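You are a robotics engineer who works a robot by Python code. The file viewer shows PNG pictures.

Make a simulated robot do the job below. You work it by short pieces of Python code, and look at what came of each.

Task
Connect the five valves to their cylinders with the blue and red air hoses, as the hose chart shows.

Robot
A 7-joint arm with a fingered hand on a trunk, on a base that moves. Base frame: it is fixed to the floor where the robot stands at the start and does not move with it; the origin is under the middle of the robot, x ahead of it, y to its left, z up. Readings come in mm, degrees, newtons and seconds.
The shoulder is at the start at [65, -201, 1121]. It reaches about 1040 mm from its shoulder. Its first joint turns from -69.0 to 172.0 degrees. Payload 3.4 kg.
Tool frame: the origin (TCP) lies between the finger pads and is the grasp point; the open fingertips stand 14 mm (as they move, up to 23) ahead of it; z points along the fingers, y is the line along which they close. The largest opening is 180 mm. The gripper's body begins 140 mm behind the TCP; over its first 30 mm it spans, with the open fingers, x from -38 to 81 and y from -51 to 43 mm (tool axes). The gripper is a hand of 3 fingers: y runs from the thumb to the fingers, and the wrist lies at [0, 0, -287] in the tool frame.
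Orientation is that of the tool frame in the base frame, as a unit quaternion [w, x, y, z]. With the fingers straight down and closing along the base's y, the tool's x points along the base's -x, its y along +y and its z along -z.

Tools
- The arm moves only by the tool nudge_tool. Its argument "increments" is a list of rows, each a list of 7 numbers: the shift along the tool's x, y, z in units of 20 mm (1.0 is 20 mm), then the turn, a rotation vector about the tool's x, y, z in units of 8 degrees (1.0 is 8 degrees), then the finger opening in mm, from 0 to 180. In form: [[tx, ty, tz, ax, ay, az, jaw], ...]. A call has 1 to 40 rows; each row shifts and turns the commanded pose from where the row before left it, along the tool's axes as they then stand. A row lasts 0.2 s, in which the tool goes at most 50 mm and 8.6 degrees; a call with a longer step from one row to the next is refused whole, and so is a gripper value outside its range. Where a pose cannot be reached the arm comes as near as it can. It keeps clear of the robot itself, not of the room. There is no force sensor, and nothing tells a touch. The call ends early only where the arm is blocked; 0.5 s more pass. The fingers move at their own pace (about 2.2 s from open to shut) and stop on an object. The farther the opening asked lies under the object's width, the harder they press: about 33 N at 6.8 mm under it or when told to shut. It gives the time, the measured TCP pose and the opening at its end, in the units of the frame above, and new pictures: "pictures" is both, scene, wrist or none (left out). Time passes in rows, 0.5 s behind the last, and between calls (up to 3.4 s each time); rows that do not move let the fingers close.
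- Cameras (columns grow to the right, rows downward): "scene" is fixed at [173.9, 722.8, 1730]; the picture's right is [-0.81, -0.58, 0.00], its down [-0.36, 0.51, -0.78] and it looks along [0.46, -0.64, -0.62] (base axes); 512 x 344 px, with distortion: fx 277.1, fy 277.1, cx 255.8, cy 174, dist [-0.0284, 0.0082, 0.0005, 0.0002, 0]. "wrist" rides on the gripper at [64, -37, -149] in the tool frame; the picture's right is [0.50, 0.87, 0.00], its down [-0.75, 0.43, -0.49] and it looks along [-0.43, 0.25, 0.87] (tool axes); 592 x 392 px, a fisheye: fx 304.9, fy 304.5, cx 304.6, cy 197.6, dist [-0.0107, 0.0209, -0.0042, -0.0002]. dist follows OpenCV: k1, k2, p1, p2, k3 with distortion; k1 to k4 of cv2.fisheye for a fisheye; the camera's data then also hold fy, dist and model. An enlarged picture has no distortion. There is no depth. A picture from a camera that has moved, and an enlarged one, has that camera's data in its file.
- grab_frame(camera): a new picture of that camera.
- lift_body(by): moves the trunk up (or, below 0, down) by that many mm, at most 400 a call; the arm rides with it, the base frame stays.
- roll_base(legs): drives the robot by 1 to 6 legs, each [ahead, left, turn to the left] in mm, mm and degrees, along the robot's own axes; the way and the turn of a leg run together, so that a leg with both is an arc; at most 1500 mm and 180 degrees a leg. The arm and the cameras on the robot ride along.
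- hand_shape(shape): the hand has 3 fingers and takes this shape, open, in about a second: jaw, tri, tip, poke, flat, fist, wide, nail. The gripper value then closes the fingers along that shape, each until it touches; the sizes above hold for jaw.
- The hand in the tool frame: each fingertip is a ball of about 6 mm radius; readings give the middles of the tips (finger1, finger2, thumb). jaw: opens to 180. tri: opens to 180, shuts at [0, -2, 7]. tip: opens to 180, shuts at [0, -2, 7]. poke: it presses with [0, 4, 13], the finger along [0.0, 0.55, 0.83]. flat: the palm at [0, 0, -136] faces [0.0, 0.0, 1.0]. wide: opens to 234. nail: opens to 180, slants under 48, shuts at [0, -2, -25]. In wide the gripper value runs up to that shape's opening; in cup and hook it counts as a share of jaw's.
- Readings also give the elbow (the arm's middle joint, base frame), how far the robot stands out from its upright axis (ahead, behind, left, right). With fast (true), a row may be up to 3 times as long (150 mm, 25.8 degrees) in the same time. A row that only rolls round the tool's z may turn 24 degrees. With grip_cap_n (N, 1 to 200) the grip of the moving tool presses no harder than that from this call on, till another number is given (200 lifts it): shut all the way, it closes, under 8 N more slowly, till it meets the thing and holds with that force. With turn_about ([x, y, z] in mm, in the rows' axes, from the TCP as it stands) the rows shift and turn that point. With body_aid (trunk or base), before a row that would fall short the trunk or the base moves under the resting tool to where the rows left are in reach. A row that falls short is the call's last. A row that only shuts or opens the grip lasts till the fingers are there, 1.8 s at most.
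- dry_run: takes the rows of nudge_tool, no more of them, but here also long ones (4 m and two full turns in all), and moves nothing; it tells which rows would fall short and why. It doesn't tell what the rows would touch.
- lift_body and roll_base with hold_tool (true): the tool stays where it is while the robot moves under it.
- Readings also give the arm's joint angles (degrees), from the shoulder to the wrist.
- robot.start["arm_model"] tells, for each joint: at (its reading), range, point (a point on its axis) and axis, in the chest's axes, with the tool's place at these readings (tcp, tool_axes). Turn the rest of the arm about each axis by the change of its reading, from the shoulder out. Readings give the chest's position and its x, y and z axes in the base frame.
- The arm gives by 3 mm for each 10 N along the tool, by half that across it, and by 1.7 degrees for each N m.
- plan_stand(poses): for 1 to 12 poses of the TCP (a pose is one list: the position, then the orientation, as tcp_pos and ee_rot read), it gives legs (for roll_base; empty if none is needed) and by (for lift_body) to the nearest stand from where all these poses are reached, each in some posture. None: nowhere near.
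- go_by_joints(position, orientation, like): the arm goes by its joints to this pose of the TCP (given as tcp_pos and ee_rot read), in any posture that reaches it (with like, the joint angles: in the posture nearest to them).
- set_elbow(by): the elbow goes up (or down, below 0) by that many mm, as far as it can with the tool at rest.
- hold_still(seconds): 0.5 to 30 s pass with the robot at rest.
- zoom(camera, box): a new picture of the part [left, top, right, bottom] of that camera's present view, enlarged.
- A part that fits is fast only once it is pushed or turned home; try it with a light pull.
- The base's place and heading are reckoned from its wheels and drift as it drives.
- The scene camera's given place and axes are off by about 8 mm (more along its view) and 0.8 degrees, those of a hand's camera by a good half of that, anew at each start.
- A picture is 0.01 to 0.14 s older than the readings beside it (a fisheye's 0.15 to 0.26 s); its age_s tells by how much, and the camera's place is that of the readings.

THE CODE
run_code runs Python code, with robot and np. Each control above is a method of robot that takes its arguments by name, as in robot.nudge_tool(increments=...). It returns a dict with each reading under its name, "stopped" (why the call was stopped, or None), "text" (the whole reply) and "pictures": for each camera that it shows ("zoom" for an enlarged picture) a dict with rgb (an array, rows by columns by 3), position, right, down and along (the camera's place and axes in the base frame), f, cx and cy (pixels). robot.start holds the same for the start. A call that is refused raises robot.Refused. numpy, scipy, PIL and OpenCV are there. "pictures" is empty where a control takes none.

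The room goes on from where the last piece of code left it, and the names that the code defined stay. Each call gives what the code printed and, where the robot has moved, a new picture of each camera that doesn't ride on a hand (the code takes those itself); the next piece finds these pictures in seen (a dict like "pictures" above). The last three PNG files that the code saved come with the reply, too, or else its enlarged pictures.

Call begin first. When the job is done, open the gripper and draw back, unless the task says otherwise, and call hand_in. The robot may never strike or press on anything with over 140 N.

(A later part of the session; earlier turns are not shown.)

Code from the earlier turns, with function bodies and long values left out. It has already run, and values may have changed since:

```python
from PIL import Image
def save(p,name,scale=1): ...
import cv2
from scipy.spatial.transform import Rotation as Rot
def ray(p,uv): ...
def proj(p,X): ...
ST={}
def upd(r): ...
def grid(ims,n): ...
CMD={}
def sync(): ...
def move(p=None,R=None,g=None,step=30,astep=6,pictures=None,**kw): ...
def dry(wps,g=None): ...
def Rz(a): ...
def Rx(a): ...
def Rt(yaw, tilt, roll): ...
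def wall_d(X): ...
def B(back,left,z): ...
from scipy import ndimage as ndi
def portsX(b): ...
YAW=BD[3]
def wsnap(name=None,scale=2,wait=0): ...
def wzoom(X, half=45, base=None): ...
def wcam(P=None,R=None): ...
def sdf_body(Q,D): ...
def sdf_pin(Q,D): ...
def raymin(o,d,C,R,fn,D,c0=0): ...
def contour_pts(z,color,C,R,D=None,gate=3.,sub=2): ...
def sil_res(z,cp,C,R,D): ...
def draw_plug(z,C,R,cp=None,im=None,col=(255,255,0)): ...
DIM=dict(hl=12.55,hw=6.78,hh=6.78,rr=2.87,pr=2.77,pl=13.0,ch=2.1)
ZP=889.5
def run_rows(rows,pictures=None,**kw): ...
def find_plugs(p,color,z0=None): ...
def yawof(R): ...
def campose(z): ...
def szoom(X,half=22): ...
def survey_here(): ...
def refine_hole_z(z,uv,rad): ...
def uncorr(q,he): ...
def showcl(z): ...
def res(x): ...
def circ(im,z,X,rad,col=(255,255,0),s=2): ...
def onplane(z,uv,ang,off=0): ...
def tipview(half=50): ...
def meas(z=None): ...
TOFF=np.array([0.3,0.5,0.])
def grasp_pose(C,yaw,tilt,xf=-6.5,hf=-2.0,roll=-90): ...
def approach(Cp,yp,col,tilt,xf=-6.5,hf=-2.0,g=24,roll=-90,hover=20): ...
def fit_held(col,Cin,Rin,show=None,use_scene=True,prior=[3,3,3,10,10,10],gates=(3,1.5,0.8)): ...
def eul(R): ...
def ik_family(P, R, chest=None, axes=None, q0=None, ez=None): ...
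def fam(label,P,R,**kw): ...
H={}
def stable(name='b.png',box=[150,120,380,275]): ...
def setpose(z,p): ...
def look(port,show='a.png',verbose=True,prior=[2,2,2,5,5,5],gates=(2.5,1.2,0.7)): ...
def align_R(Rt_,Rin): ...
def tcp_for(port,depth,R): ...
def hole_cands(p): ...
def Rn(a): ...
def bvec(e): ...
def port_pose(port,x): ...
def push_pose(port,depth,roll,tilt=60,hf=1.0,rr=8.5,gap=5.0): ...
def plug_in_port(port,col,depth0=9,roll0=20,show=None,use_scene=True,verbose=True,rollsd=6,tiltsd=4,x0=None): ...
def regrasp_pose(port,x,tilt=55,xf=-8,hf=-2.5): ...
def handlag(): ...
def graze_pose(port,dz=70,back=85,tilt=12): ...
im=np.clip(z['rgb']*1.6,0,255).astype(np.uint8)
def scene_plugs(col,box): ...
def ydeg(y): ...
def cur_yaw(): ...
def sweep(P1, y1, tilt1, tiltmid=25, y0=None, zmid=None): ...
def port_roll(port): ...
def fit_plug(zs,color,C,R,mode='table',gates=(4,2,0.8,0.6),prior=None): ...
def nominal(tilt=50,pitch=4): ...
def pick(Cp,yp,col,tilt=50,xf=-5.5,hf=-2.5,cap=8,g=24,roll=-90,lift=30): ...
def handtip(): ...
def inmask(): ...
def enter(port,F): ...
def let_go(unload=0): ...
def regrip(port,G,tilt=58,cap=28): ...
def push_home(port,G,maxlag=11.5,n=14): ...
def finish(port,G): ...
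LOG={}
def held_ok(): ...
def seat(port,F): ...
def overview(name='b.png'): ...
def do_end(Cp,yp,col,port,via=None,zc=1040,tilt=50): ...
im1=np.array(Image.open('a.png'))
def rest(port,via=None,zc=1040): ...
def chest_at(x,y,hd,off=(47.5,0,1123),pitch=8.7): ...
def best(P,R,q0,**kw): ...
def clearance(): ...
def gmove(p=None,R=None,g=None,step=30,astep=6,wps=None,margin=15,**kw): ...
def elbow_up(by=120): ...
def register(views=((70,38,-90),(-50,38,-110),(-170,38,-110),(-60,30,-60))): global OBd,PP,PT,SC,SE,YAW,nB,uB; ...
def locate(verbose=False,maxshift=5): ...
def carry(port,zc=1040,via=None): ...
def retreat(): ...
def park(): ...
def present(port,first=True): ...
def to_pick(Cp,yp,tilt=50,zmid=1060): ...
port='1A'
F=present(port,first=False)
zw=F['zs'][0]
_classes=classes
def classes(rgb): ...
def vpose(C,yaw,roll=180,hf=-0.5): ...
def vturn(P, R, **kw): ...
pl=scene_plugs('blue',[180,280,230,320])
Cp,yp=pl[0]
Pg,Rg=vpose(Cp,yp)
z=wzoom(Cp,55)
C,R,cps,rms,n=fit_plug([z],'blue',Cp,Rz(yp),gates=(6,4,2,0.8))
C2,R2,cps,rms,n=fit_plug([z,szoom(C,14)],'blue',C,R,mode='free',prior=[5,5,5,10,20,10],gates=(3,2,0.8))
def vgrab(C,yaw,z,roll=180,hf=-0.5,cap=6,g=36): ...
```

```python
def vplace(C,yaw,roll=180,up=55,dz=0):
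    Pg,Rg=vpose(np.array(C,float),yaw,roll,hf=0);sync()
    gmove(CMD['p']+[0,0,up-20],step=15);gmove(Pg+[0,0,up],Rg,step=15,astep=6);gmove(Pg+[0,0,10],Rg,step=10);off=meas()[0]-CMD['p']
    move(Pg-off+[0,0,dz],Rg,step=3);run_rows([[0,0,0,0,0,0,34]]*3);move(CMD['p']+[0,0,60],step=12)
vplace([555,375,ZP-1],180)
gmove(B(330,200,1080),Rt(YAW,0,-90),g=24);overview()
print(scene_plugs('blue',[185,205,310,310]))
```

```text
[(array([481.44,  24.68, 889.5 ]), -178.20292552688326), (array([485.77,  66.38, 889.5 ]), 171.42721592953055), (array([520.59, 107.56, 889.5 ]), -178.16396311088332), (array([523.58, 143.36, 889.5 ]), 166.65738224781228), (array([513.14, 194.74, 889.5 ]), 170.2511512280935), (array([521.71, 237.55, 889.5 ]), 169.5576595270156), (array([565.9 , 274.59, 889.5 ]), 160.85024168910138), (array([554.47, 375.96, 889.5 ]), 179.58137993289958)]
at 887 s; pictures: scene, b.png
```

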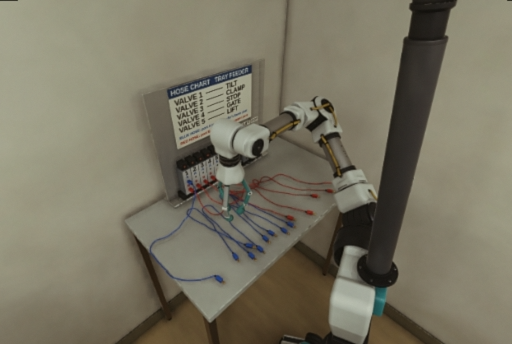

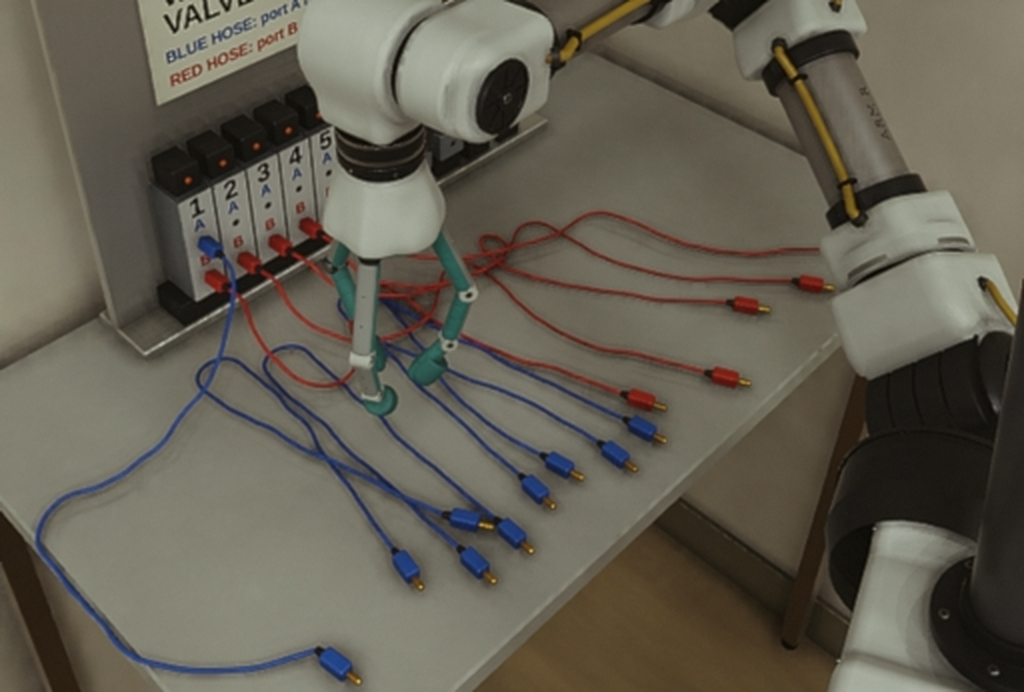

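```python
gmove([585,225,985],Rt(YAW,0,-60),g=120);upd(robot.hold_still(seconds=0.5));p=wsnap()
def ortho(p,x0,x1,y0,y1,res=1.,z=None):
    z=ZP-2 if z is None else z
    xs=np.arange(x1,x0,-res);ys=np.arange(y1,y0,-res);Y,X=np.meshgrid(ys,xs)
    u=proj(p,np.c_[X.ravel(),Y.ravel(),np.full(X.size,z)]).astype(np.float32).reshape(X.shape+(2,))
    im=cv2.remap(p['rgb'],u[...,0],u[...,1],cv2.INTER_CUBIC);im=np.clip(im*1.3,0,255).astype(np.uint8)
    for x in range(int(np.ceil(x0/50))*50,int(x1),50): cv2.putText(im,str(x),(0,int((x1-x)/res)+4),0,0.4,(255,255,0),1)
    for y in range(int(np.ceil(y0/50))*50,int(y1),50): cv2.putText(im,'|'+str(y),(int((y1-y)/res),im.shape[0]-3),0,0.4,(255,255,0),1)
    return im
Image.fromarray(ortho(p,480,760,80,400,0.4)).save('a.png');print(find_plugs(p,'blue'))
```

```text
[(array([523.48, 141.47, 889.5 ]), 165.6012140216617), (array([513.22, 192.21, 889.5 ]), 169.07032389313576), (array([521.73, 234.61, 889.5 ]), 168.56558322457843), (array([565.43, 271.21, 889.5 ]), 160.21225883872236), (array([554.59, 370.82, 889.5 ]), 178.51434409232752)]
at 889 s; pictures: scene, a.png
```

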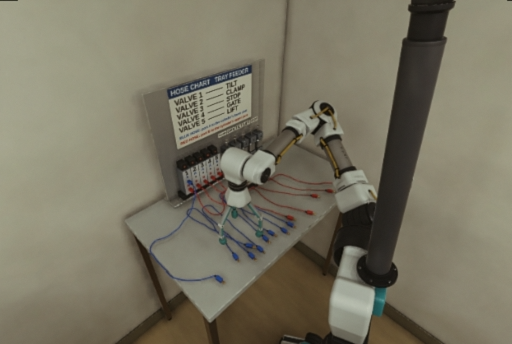

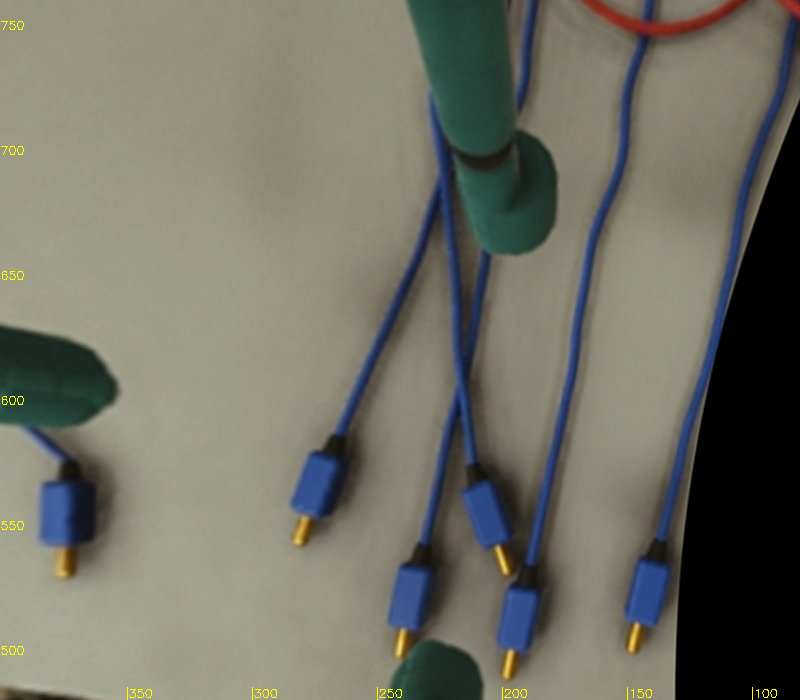

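```python
Cp=np.array([555,205.5,ZP]);yp=200.
Pg,Rg=vpose(Cp,yp);gmove(g=27);vturn(Pg+[0,0,70],Rg);sync();gmove(Pg+[0,0,25],Rg);upd(robot.hold_still(seconds=0.5))
z=wzoom(Cp,55);C,R,cps,rms,n=fit_plug([z],'blue',Cp,Rz(yp),gates=(5,3,2,0.8));print(C,yawof(R),rms,n);im0=draw_plug(z,C,R,cps[0])
assert rms<0.35
vgrab(C,yawof(R),z,hf=0.5,g=27);Image.fromarray(np.hstack([im0,np.array(Image.open('a.png'))])).resize((1332,444)).save('a.png')
```

```text
[552.91 205.11 889.5 ] -161.08032842189786 0.1983397295469991 [(125, 74)]
closed 17.3 [[11.2, 7.4, 5.7], [-6.6, 5.4, 5.0], [0.0, -15.2, 7.4]]
lifted 17.2 [[11.0, 6.9, 5.2], [-7.1, 5.0, 6.7], [0.3, -15.5, 7.3]]
at 899 s; pictures: scene, a.png
```

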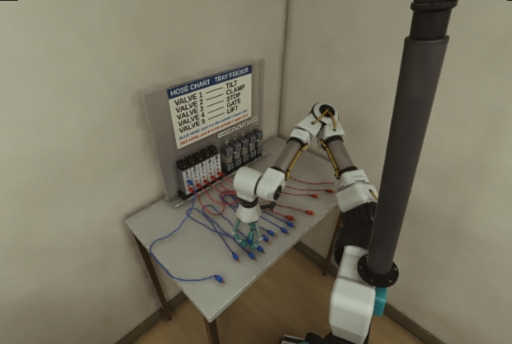

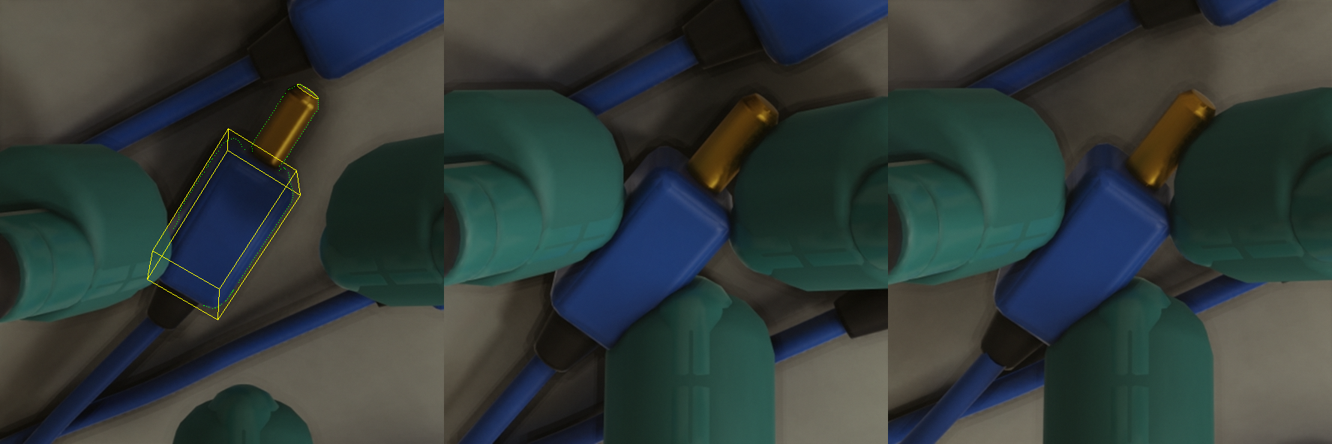

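```python
vplace([585,318,ZP],165)
gmove(CMD['p']+[20,-20,50],g=24)
R0=CMD['R'].copy();print(ST['joint angles'])
Cp=np.array([565.4,271.2,ZP]);yp=160.2
vturn(Cp+[15,0,125],Rt(yp,0,-90));print(ST['joint angles'])
def do_end(Cp,yp,col,port,via=None,zc=1040,tilt=50):
    global im1
    to_pick(Cp,yp,tilt);F=pick(Cp,yp,col,tilt=tilt);im1=np.array(Image.open('a.png'))
    if not held_ok(): raise RuntimeError('not held')
    rest(port,via,zc)
def rest(port,via=None,zc=1040):
    carry(port,zc,via);im2=robot.zoom(camera='scene',box=[150,125,370,285])['pictures']['zoom']['rgb']
    if not held_ok(): overview();raise RuntimeError('lost')
    F=present(port);print('d',F['p']['d']);G=seat(port,F);retreat()
    a=np.hstack([im1[:,600:1184],F['ims'][1][:,150:700],G['ims'][0],G['ims'][1][:,150:700]]);Image.fromarray(cv2.resize(a,None,fx=0.6,fy=0.6,interpolation=cv2.INTER_AREA)).save('a.png')
def park():
    gmove(wps=[(B(250,20,1180),Rt(YAW,5,-90)),(B(330,-20,1380),Rt(YAW,10,-90))],step=40,astep=8)
do_end(Cp,yp,'blue','2A',via=[np.array([560,260,1160.])],zc=1130);park();overview()
```

```text
[140.4, 30.8, -108.4, 119.8, 123.6, -78.2, 14.3]
[150.5, 32.4, -115.7, 125.4, 129.4, -73.3, 106.7]
over plug [128.0, 34.4, -120.0, 94.9, 161.6, -87.7, 73.6] 377
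plug [569.78 272.45 889.5 ] 159.8 0.12 [(93, 46)]
closed [-0.29  0.22  0.72] 15.7 [[10.7, 4.3, 6.1], [-11.2, 4.4, 6.3], [0.3, -8.1, 5.1]]
held 15.7 [[10.7, 4.3, 6.1], [-10.8, 5.1, 6.6], [0.5, -8.8, 4.5]] [-0.51  1.52 14.47] [157.39   4.01  -0.16] 0.23 [(71, 0)]
carried [140.6, 52.5, -121.3, 129.5, 72.8, -78.8, -85.6] [[10.5, 3.9, 6.4], [-11.2, 3.5, 5.7], [0.5, -8.8, 4.5]]
holes ['3A', '4A'] 0.01
tip in/left/up [-13.19   0.22  -3.78] ang left/up [ 2.28 -2.8 ] Cin [-0.58  2.05 14.49] 0.18 [(39, 0), (11, 20)] holes 2
d [-0.07  0.25 -0.26 -0.02  0.02  0.01]
holes ['3A', '4A'] 0.03
tip in/left/up [-6.35  0.49  2.27] ang left/up [0.34 0.82] Cin [-0.58  1.66 14.84] 0.21 [(35, 0), (8, 21)] holes 2
mouth [-1.99 -0.11 -0.04] 3
  hand [-1.28 -0.24  0.03] lag -1.5 chg 1146
  hand [1.32 0.63 0.12] lag -1.1 chg 1319
  hand [2.67 0.14 0.52] lag -1.9 chg 1658
  hand [ 5.37 -0.5   0.25] lag -1.4 chg 5106
2A depth 4.1 roll 15 pitch -2.0 yaw 0.5 rms 0.23 [36, 4] holes 2
Traceback (most recent call last):
  File "code90", line 19, in <module>
    do_end(Cp,yp,'blue','2A',via=[np.array([560,260,1160.])],zc=1130);park();overview()
    ~~~~~~^^^^^^^^^^^^^^^^^^^^^^^^^^^^^^^^^^^^^^^^^^^^^^^^^^^^^^^^^^^
  File "code90", line 11, in do_end
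    rest(port,via,zc)
    ~~~~^^^^^^^^^^^^^
  File "code90", line 15, in rest
    F=present(port);print('d',F['p']['d']);G=seat(port,F);retreat()
                                             ~~~~^^^^^^^^
  File "code71", line 10, in seat
    if G['x'][0]<4.5: raise RuntimeError('not entered')
                      ^^^^^^^^^^^^^^^^^^^^^^^^^^^^^^^^^
RuntimeError: not entered
at 953 s; pictures: scene, a.png
```

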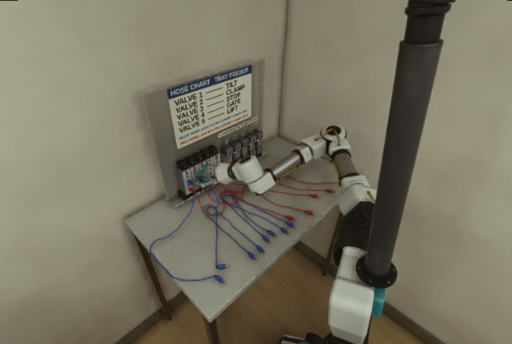

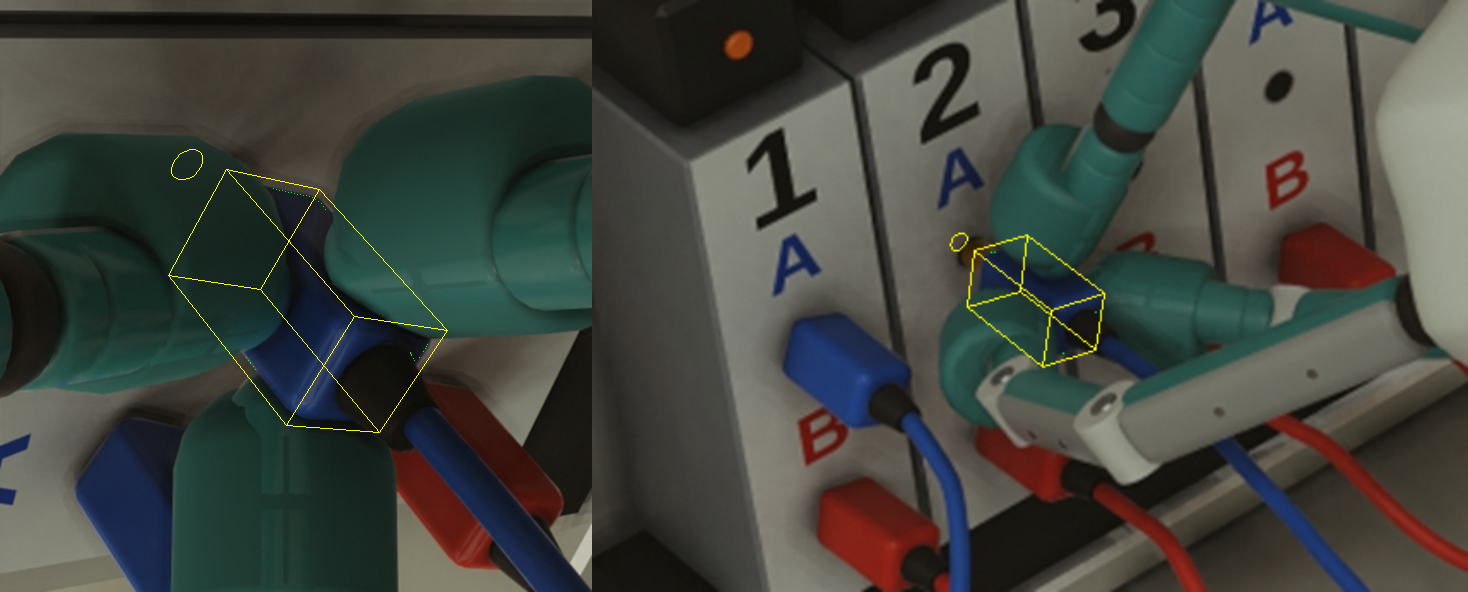

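```python
def enter_more(port,lag0=None):
    e,lag=handtip();lag0=lag[0]+1.4 if lag0 is None else lag0
    for k in range(4):
        move(CMD['p']+bvec([1.8,-0.6*e[1],-0.6*(e[2]-0.4)]));e,lag=handtip();print('  hand',e,'lag',round(lag[0]-lag0,1))
        if e[0]>7.8 or lag[0]-lag0<-4.5: break
    return plug_in_port(port,H['col'],min(e[0],7),H['proll'],show='a.png')
def seat2(port,G):
    if G['x'][0]<4.5: raise RuntimeError('not entered')
    let_go(2.5);G=regrip(port,G);G=push_home(port,G)
    if G['x'][0]<11.3: Image.fromarray(np.hstack(G['ims'])).save('a.png');raise RuntimeError('not home')
    G=finish(port,G);LOG[port]=G['x'];return G
def seat(port,F):
    if F['n'][1][1]<8 or np.hypot(*F['eb'][1:])>6: raise RuntimeError('poor view of the pin')
    G=enter(port,F)
    if 3<G['x'][0]<5.5 and G['rms']<0.4 and H['handdepth']<7: G=enter_more(port)
    return seat2(port,G)
_enter=enter
def enter(port,F):
    G=_enter(port,F);H['handdepth']=handtip()[0][0];return G
G=enter_more('2A');G=seat2('2A',G);retreat();park();overview()
im=Image.open('a.png');im.resize((im.width//2,im.height//2)).save('a.png')
```

```text
hand [ 7.41 -1.19 -0.09] lag -1.1
  hand [7.96 0.71 0.74] lag -2.4
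2A depth 5.4 roll 20 pitch 0.5 yaw -0.4 rms 0.15 [35, 5] holes 0
2A depth 6.2 roll 18 pitch 3.2 yaw 0.8 rms 0.26 [130, 40] holes 2
regrip 12.6 [[11.2, 6.2, 6.1], [-8.6, 4.7, 5.8], [0.5, -5.2, 3.8]]
2A depth 6.5 roll 19 pitch -1.4 yaw 0.6 rms 0.19 [37, 6] holes 2
  depth 5.3 pitch -0.4 yaw 1.6 | hand 7.0 lag 1.7 [33, 3] 2
  depth 6.4 pitch -1.7 yaw -3.0 | hand 7.4 lag 3.6 [29, 4] 2
  depth 7.0 pitch -0.5 yaw -2.5 | hand 8.3 lag 4.8 [28, 6] 2
  depth 7.7 pitch -1.7 yaw -2.4 | hand 8.8 lag 5.8 [29, 6] 2
  depth 8.1 pitch -0.5 yaw -1.0 | hand 9.9 lag 6.3 [28, 4] 2
  depth 8.3 pitch 0.1 yaw -1.4 | hand 10.0 lag 7.7 [27, 5] 2
  depth 10.3 pitch -4.2 yaw -7.2 | hand 11.3 lag 7.8 [30, 6] 2
  depth 12.3 pitch 0.3 yaw -1.5 | hand 14.1 lag 6.5 [25, 7] 2
  depth 12.6 pitch 0.1 yaw -1.3 | hand 14.6 lag 7.5 [26, 1] 2
pull: hand gave 0.7, lag 2.3
2A depth 12.0 roll 16 pitch 0.4 yaw 2.4 rms 0.22 [113, 31] holes 2
Traceback (most recent call last):
  File "code91", line 21, in <module>
    G=enter_more('2A');G=seat2('2A',G);retreat();park();overview()
                                                 ~~~~^^
  File "code90", line 18, in park
    gmove(wps=[(B(250,20,1180),Rt(YAW,5,-90)),(B(330,-20,1380),Rt(YAW,10,-90))],step=40,astep=8)
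    ~~~~~^^^^^^^^^^^^^^^^^^^^^^^^^^^^^^^^^^^^^^^^^^^^^^^^^^^^^^^^^^^^^^^^^^^^^^^^^^^^^^^^^^^^^^^
  File "code79", line 12, in gmove
    r=run_rows(rows[:n],**kw);rows=rows[n:]
  File "code26", line 12, in run_rows
    e=perr(); sync(); raise RuntimeError('stopped: '+str(e)+r['text'])
                      ^^^^^^^^^^^^^^^^^^^^^^^^^^^^^^^^^^^^^^^^^^^^^^^^
RuntimeError: stopped: (array([  41.44,   15.93, -103.7 ]), array([0.66, 2.8 , 0.1 ]))clock: 986.9
tcp_pos: [605.7, 39.9, 1276.3]
ee_rot: [0.042, -0.65, 0.758, -0.046]
grip_width: 22.3
shape: jaw
fingertips: [[16.2, 9.2, 7.9], [-17.3, 10.0, 7.9], [0.5, -18.5, 8.7]]
joint angles: [169.4, 51.1, -109.3, 100.4, 133.4, -115.5, -109.9]
elbow: [358.8, -182.7, 1372.1]
out of reach, approached as far as the arm can: row 3 (row 3: joint 1, 6 at its end (1 is at the shoulder); short by 39.0 mm and 1.0 degrees)
joints allow a turn about the tool's z of: [280.0, -60.0]
trunk travel left (down, up): [-230.0, 312.0]
robot x, y, heading: [116.8, 264.2, 9.9]
stands out: [503.0, 286.0, 269.0, 569.0]
chest position: [167.2, 266.9, 1124.2]
chest axes: [[0.9738, 0.17, -0.1513], [-0.1712, 0.9852, 0.0049], [0.1499, 0.0211, 0.9885]]
at 987 s; pictures: scene, a.png
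```

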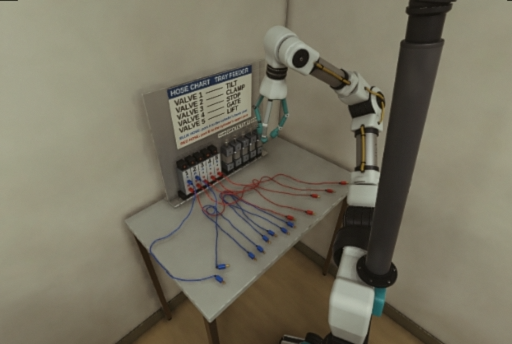

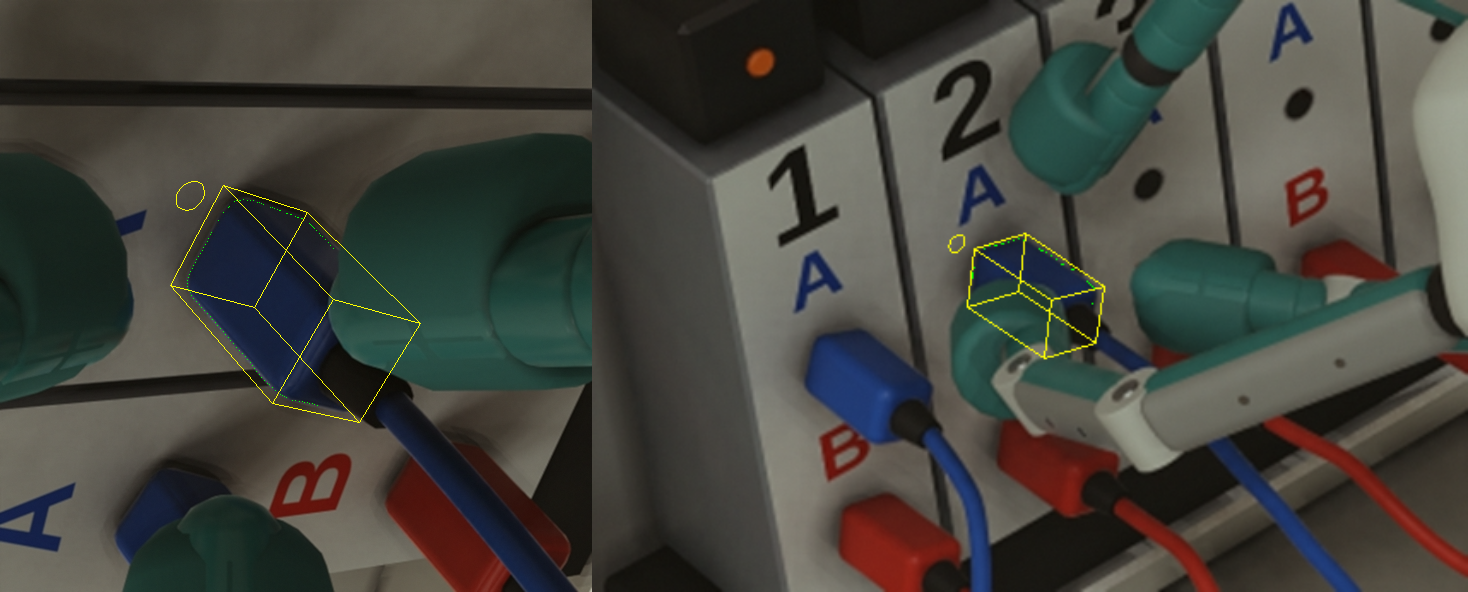

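```python
def park():
    gmove(wps=[(B(220,20,1150),Rt(YAW,10,-90)),(B(260,-20,1250),Rt(YAW,10,-90))],step=40,astep=8)
overview('a.png')
z=robot.zoom(camera='scene',box=[185,170,275,235])['pictures']['zoom'];save(z,'b.png',2)
print(scene_plugs('blue',[185,205,310,310]))
```

```text
[(array([481.45,  24.53, 889.5 ]), -178.6350635099906), (array([485.78,  66.4 , 889.5 ]), 171.50292299480773), (array([521.  , 107.52, 889.5 ]), -177.82522528862495), (array([523.49, 143.35, 889.5 ]), 166.74793906646917), (array([513.13, 194.68, 889.5 ]), 170.04329228646634), (array([521.55, 237.61, 889.5 ]), 170.21477621880308), (array([577.92, 334.43, 889.5 ]), -131.43433670704155), (array([554.42, 375.96, 889.5 ]), 179.45004242375487)]
at 987 s; pictures: a.png, b.png
```

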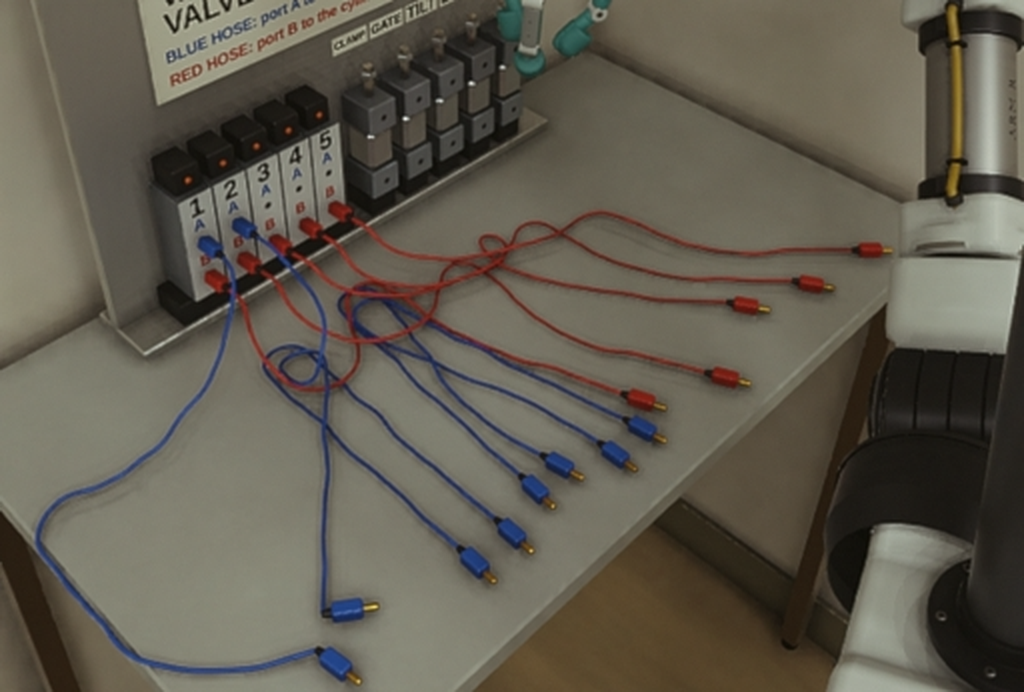

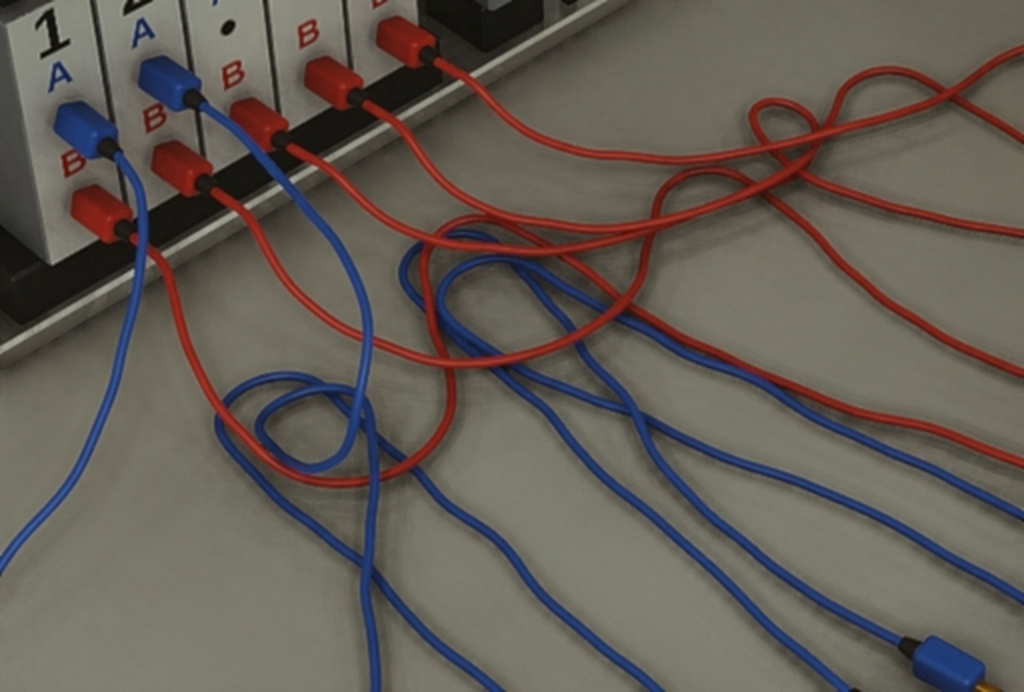

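```python
gmove(B(200,60,1100),Rt(YAW,15,-90),step=40)
do_end([514.5,193,ZP],169,'blue','3A',via=[np.array([490,170,1150.])],zc=1130);park();overview()
```

```text
over plug [134.3, 38.8, -129.9, 105.3, 160.6, -88.7, 63.8] 339
plug [514.55 192.86 889.5 ] 168.6 0.09 [(123, 46)]
closed [ 0.84 -0.65  0.37] 11.3 [[11.0, 5.6, 6.5], [-10.8, 4.5, 7.7], [0.1, -6.2, 4.7]]
held 10.6 [[11.5, 6.0, 6.9], [-10.2, 3.8, 7.3], [0.1, -6.2, 4.7]] [ 0.58  3.37 13.84] [165.09  -3.66   0.98] 0.32 [(63, 6)]
carried [142.1, 58.7, -120.9, 131.4, 72.3, -80.5, -89.8] [[10.7, 4.7, 7.2], [-10.2, 3.8, 7.3], [-0.5, -5.3, 5.5]]
holes ['3A', '4A'] 0.03
tip in/left/up [-15.41  -1.72   0.25] ang left/up [-3.87 -1.57] Cin [ 0.1   3.67 13.4 ] 0.35 [(31, 7), (4, 7)] holes 2
d [ 0.28 -0.75 -0.42  0.02  0.03 -0.01]
Traceback (most recent call last):
  File "code93", line 3, in <module>
    do_end([514.5,193,ZP],169,'blue','3A',via=[np.array([490,170,1150.])],zc=1130);park();overview()
    ~~~~~~^^^^^^^^^^^^^^^^^^^^^^^^^^^^^^^^^^^^^^^^^^^^^^^^^^^^^^^^^^^^^^^^^^^^^^^^
  File "code90", line 11, in do_end
    rest(port,via,zc)
    ~~~~^^^^^^^^^^^^^
  File "code90", line 15, in rest
    F=present(port);print('d',F['p']['d']);G=seat(port,F);retreat()
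                                             ~~~~^^^^^^^^
  File "code91", line 14, in seat
    if F['n'][1][1]<8 or np.hypot(*F['eb'][1:])>6: raise RuntimeError('poor view of the pin')
                                                   ^^^^^^^^^^^^^^^^^^^^^^^^^^^^^^^^^^^^^^^^^^
RuntimeError: poor view of the pin
at 1026 s; pictures: scene, a.png
```

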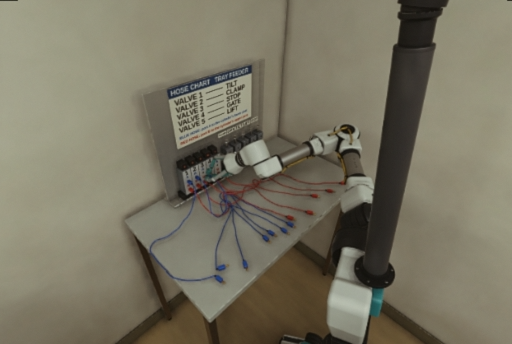

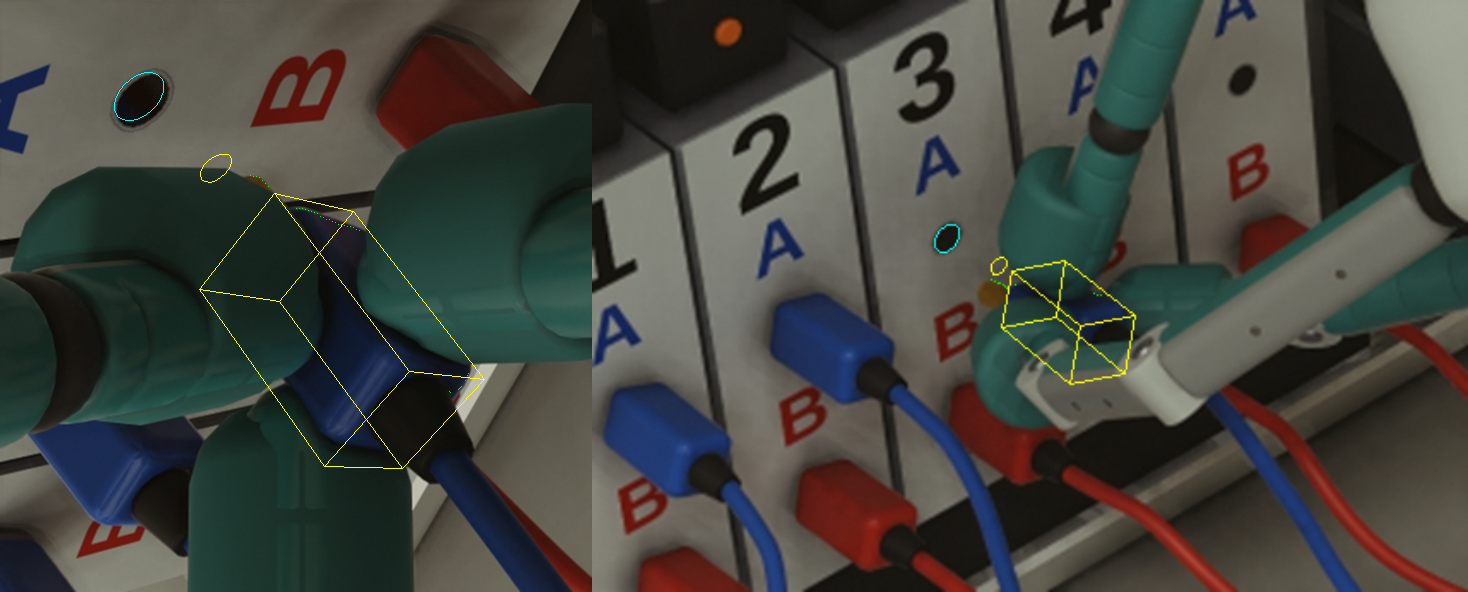

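```python
def score(zs,col,C,R):
    sc=0
    for z,wb,wp in zip(zs,(1,2),(2,4)):
        cp=z.setdefault('_cp',contour_pts(z,col,C,R,gate=9,sub=3))
        for nm,fn,c0,w in(('body',sdf_body,0,wb),('pin',sdf_pin,20,wp)):
            if len(cp[nm])>1:
                o,d=ray(z,cp[nm]);e=raymin(o,d,C,R,fn,DIM,c0);sc+=w*np.exp(-e**2/0.25).sum()
    return sc
def look_multi(port,show='a.png'):
    p=locate(True);zw=setpose(tipview(),p);P,R=campose(zw);zs=szoom(P+R@np.array([0,-4,25.]),14);Z=[zw,zs];best=None
    for pitch,Cin in ((1,[0,2,13.5]),(7,[0,2.2,16]),(13,[0,2.6,15.5]),(19,[0,3.5,15.5]),(12,[0,2.5,18])):
        Rin=nominal(50,pitch)[1]
        C,Rp,cps,rms,n=fit_plug(Z,H['col'],P+R@np.array(Cin,float),R@Rin,mode='free',prior=[3,3,3,4,5,4],gates=(3,1.5,0.7))
        sc=score(Z,H['col'],C,Rp)
        if best is None or sc>best[0]: best=(sc,C,Rp)
    H['Cin'],H['Rin']=R.T@(best[1]-P),R.T@best[2];print('in hand',H['Cin'],eul(Rt(0,50,-90)@H['Rin']),round(best[0]))
    F=look(port,show=show,prior=[2,2,2,3,3,3],gates=(1.2,0.7));H['Cin'],H['Rin']=F['Cin'],F['Rin'];return F
def present(port,first=True):
    H['lean']=port_roll(port)
    if first: H['Cin'],H['Rin']=np.array([0,2.2,15.8]),nominal(50,7)[1]
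    Ri=Rn(H['lean'])@align_R(Rt(YAW,50,-90),H['Rin']);sync()
    if wall_d(ST['elbow'])<200 or ST['elbow'][2]<1180: elbow_up()
    if first: gmove(tcp_for(port,-50,Ri)+[0,0,12],Ri,step=15);sync()
    gmove(tcp_for(port,-14,Ri),Ri,step=12,astep=4);upd(robot.hold_still(seconds=0.5))
    F=look_multi(port)
    if np.abs(F['ang']).max()>4:
        Ri=Rn(H['lean'])@align_R(Rt(YAW,50,-90),H['Rin']);sync();gmove(tcp_for(port,-14,Ri),Ri,step=12,astep=4);upd(robot.hold_still(seconds=0.5));F=look_multi(port)
    return F
port='3A';H['Cin'],H['Rin']=np.array([0,2.2,15.8]),nominal(50,10)[1];F=present(port,first=False)
```

```text
holes ['3A', '4A', '5A'] 0.05
in hand [ 0.02  4.79 15.91] [-2.46  5.36  1.49] 97
holes ['3A', '4A', '5A'] 0.05
tip in/left/up [-15.89  -0.22  -1.15] ang left/up [-3.86  4.09] Cin [-0.08  4.8  16.05] 0.13 [(31, 8), (5, 18)] holes 3
holes ['3A', '4A', '5A'] 0.06
in hand [ 0.18  4.61 15.44] [-2.21  5.75  1.77] 93
holes ['3A', '4A', '5A'] 0.06
tip in/left/up [-15.6   -1.23  -0.05] ang left/up [-0.24 -0.24] Cin [-0.03  4.71 15.77] 0.12 [(30, 8), (2, 19)] holes 3
at 1029 s; pictures: scene, a.png
```

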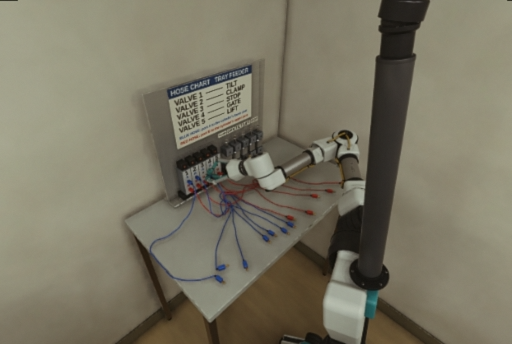

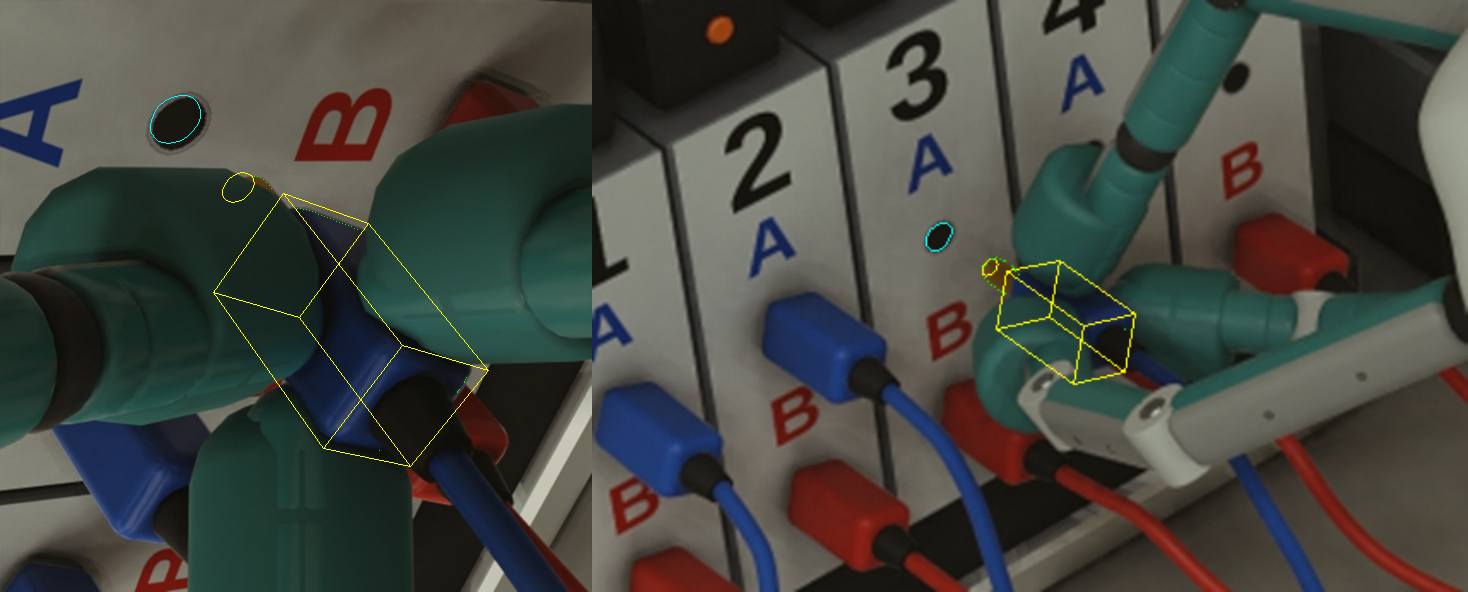

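```python
def small(name='a.png'):
    im=Image.open(name);im.resize((im.width*3//5,im.height*3//5)).save(name)
G=seat(port,F);retreat();park();overview();small()
```

```text
holes ['4A', '5A'] 0.01
tip in/left/up [-4.26 -0.01 -0.97] ang left/up [-0.09 -0.35] Cin [ 0.04  4.63 15.57] 0.18 [(37, 7), (4, 22)] holes 2
mouth [-1.95 -0.15  0.18] 1
  hand [-1.7   0.36  0.58] lag -1.9 chg 334
  hand [1.51 0.58 0.79] lag -0.9 chg 942
  hand [2.2  0.13 0.57] lag -2.5 chg 1225
  hand [3.79 0.09 0.28] lag -3.1 chg 1959
  hand [ 6.28  0.04 -0.16] lag -2.8 chg 2570
  hand [ 7.64 -0.19 -0.02] lag -3.6 chg 3004
  hand [8.78 0.17 0.19] lag -4.6 chg 4090
3A depth 6.2 roll 20 pitch 2.9 yaw 1.8 rms 0.17 [28, 4] holes 2
3A depth 6.1 roll 19 pitch 2.1 yaw 0.6 rms 0.22 [139, 27] holes 2
regrip 11.7 [[10.9, 4.6, 7.2], [-9.6, 3.3, 5.6], [-0.1, -2.7, 3.6]]
3A depth 6.6 roll 20 pitch -3.1 yaw -0.8 rms 0.12 [25, 3] holes 2
  depth 6.5 pitch -2.0 yaw -0.0 | hand 6.6 lag -0.0 [23, 3] 2
  depth 6.5 pitch -1.5 yaw -2.4 | hand 6.9 lag 1.9 [23, 5] 2
  depth 6.8 pitch -0.4 yaw -1.3 | hand 7.5 lag 3.5 [18, 7] 2
  depth 6.8 pitch 0.5 yaw -0.4 | hand 8.3 lag 4.9 [26, 3] 2
  depth 7.7 pitch 0.0 yaw -0.7 | hand 8.9 lag 5.8 [22, 4] 2
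  depth 8.6 pitch 0.4 yaw -0.7 | hand 10.1 lag 6.1 [18, 5] 2
  depth 11.5 pitch -2.2 yaw 0.1 | hand 12.6 lag 5.1 [30, 9] 2
  depth 13.2 pitch -1.8 yaw -0.6 | hand 14.7 lag 4.5 [26, 3] 2
  depth 12.8 pitch -1.2 yaw -0.1 | hand 14.9 lag 5.8 [24, 3] 2
  depth 12.6 pitch -0.4 yaw 0.8 | hand 14.9 lag 7.3 [30, 4] 2
pull: hand gave 1.6, lag 1.7
3A depth 12.3 roll 16 pitch 0.6 yaw 1.7 rms 0.14 [120, 30] holes 2
at 1072 s; pictures: scene, b.png, a.png
```

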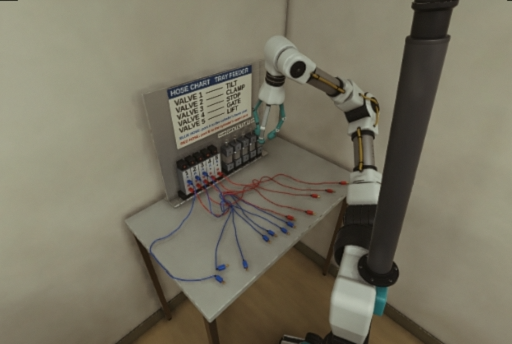

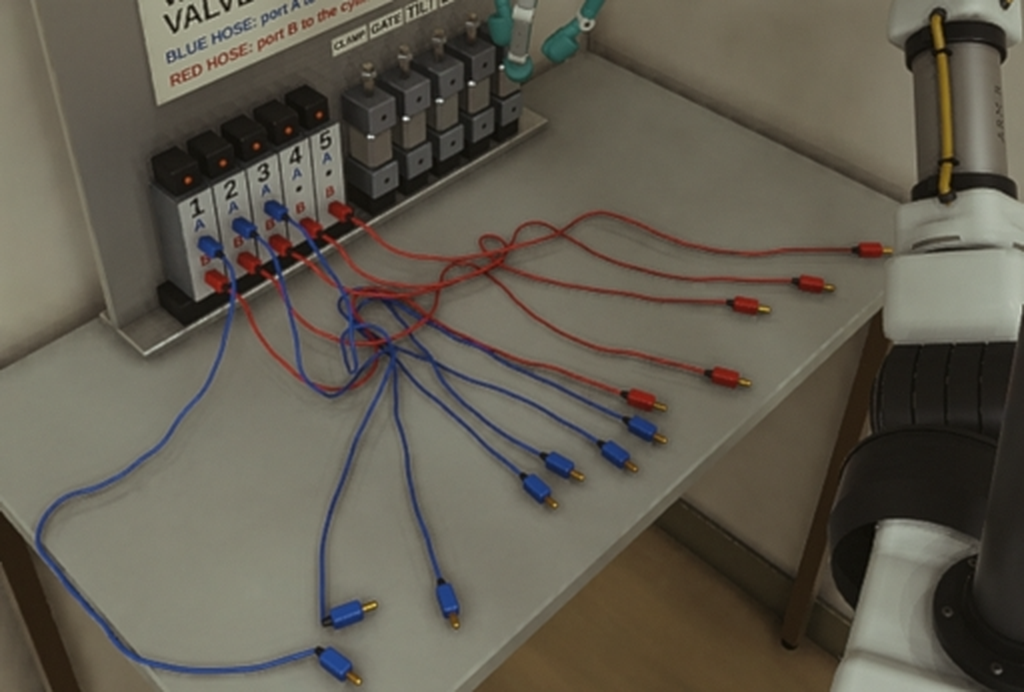

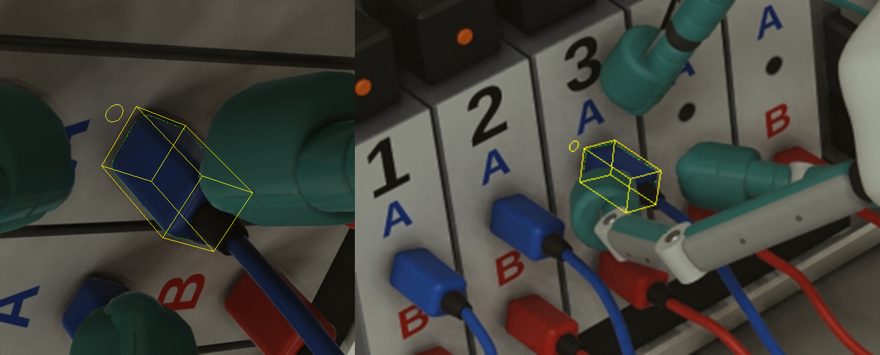

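```python
z=robot.zoom(camera='scene',box=[200,172,260,222])['pictures']['zoom'];save(z,'b.png',2)
gmove(B(230,60,1040),Rt(YAW,10,30),g=180,step=40,astep=8);p=wsnap(wait=0.5);Image.fromarray(ortho(p,640,910,-130,230,0.35,z=895)).save('a.png')
```

```text
at 1077 s; pictures: scene, b.png, a.png
```

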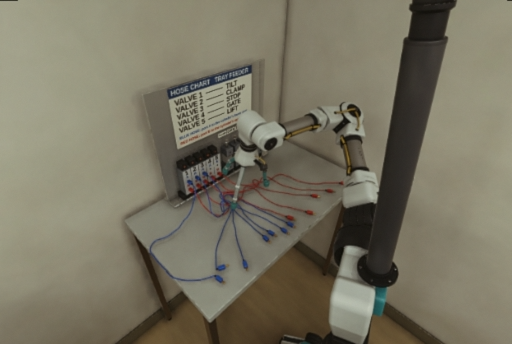

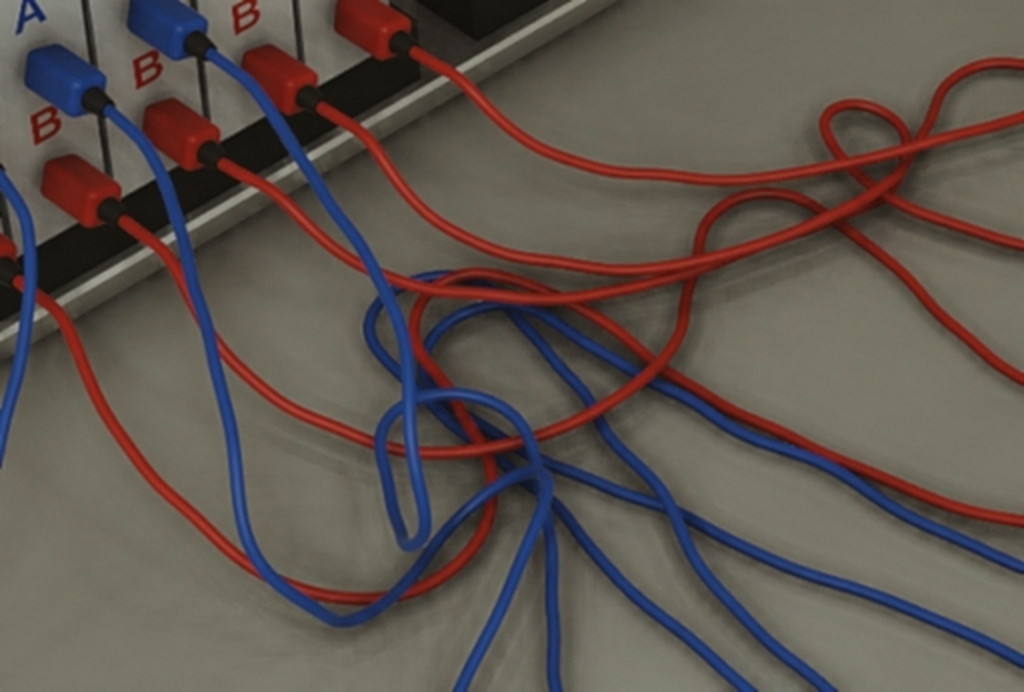

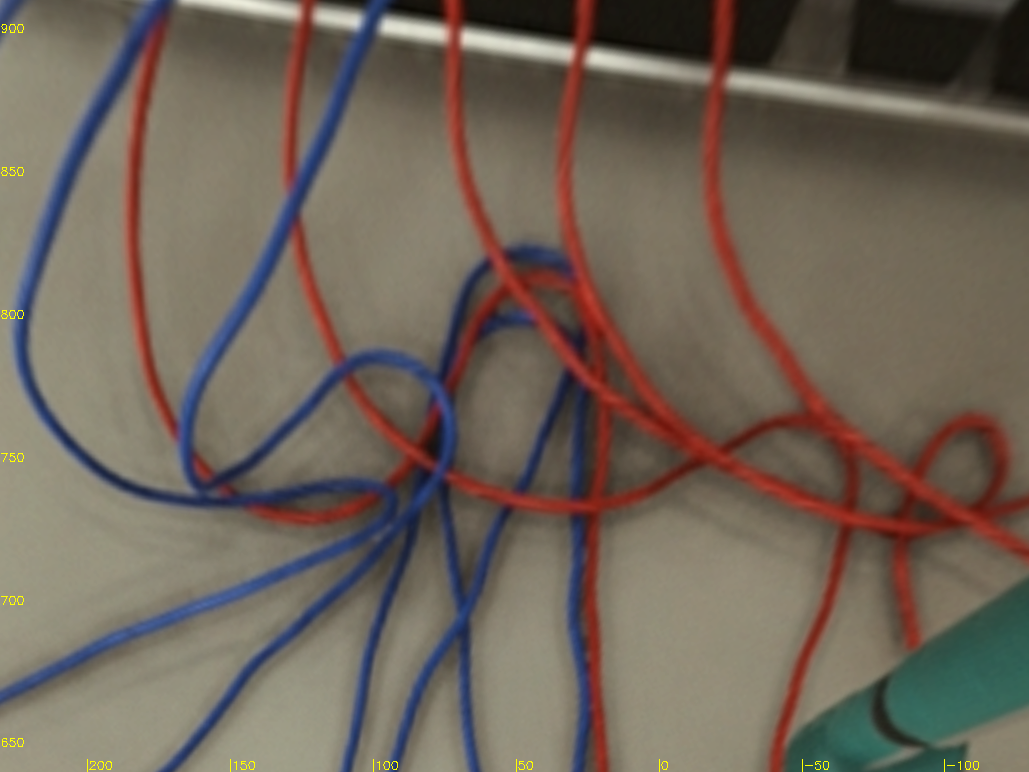

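```python
gmove(g=24);vturn(B(300,80,1060),Rt(YAW,0,-90),step=40,astep=8)
to_pick([522,105.5,ZP],180);F=pick([522,105.5,ZP],180,'blue');im1=np.array(Image.open('a.png'));assert held_ok()
ims=[]
for P,t in (([515,105,1000],35),([480,100,1110],22),([450,95,1180],15)):
    gmove(P,Rt(180,t,-90),step=20);ims.append(robot.zoom(camera='scene',box=[180,130,330,270])['pictures']['zoom']['rgb'])
print(held_ok(),ST['joint angles']);Image.fromarray(grid(ims,3)).save('b.png');small()
```

```text
over plug [134.0, 44.2, -130.4, 105.3, 152.6, -100.0, 55.2] 307
plug [523.33 104.98 889.5 ] -180.0 0.14 [(72, 45)]
closed [ 0.1  -0.71 -0.15] 10.5 [[10.2, 3.8, 6.7], [-12.3, 3.9, 6.4], [0.3, -6.7, 6.4]]
held 10.4 [[10.2, 3.8, 6.7], [-12.3, 3.9, 6.4], [0.3, -6.7, 6.4]] [-0.54  1.38 14.59] [179.8    3.88  -0.34] 0.31 [(42, 0)]
True [158.1, 58.4, -95.7, 120.3, 157.9, -113.1, 86.7]
at 1108 s; pictures: scene, b.png, a.png
```

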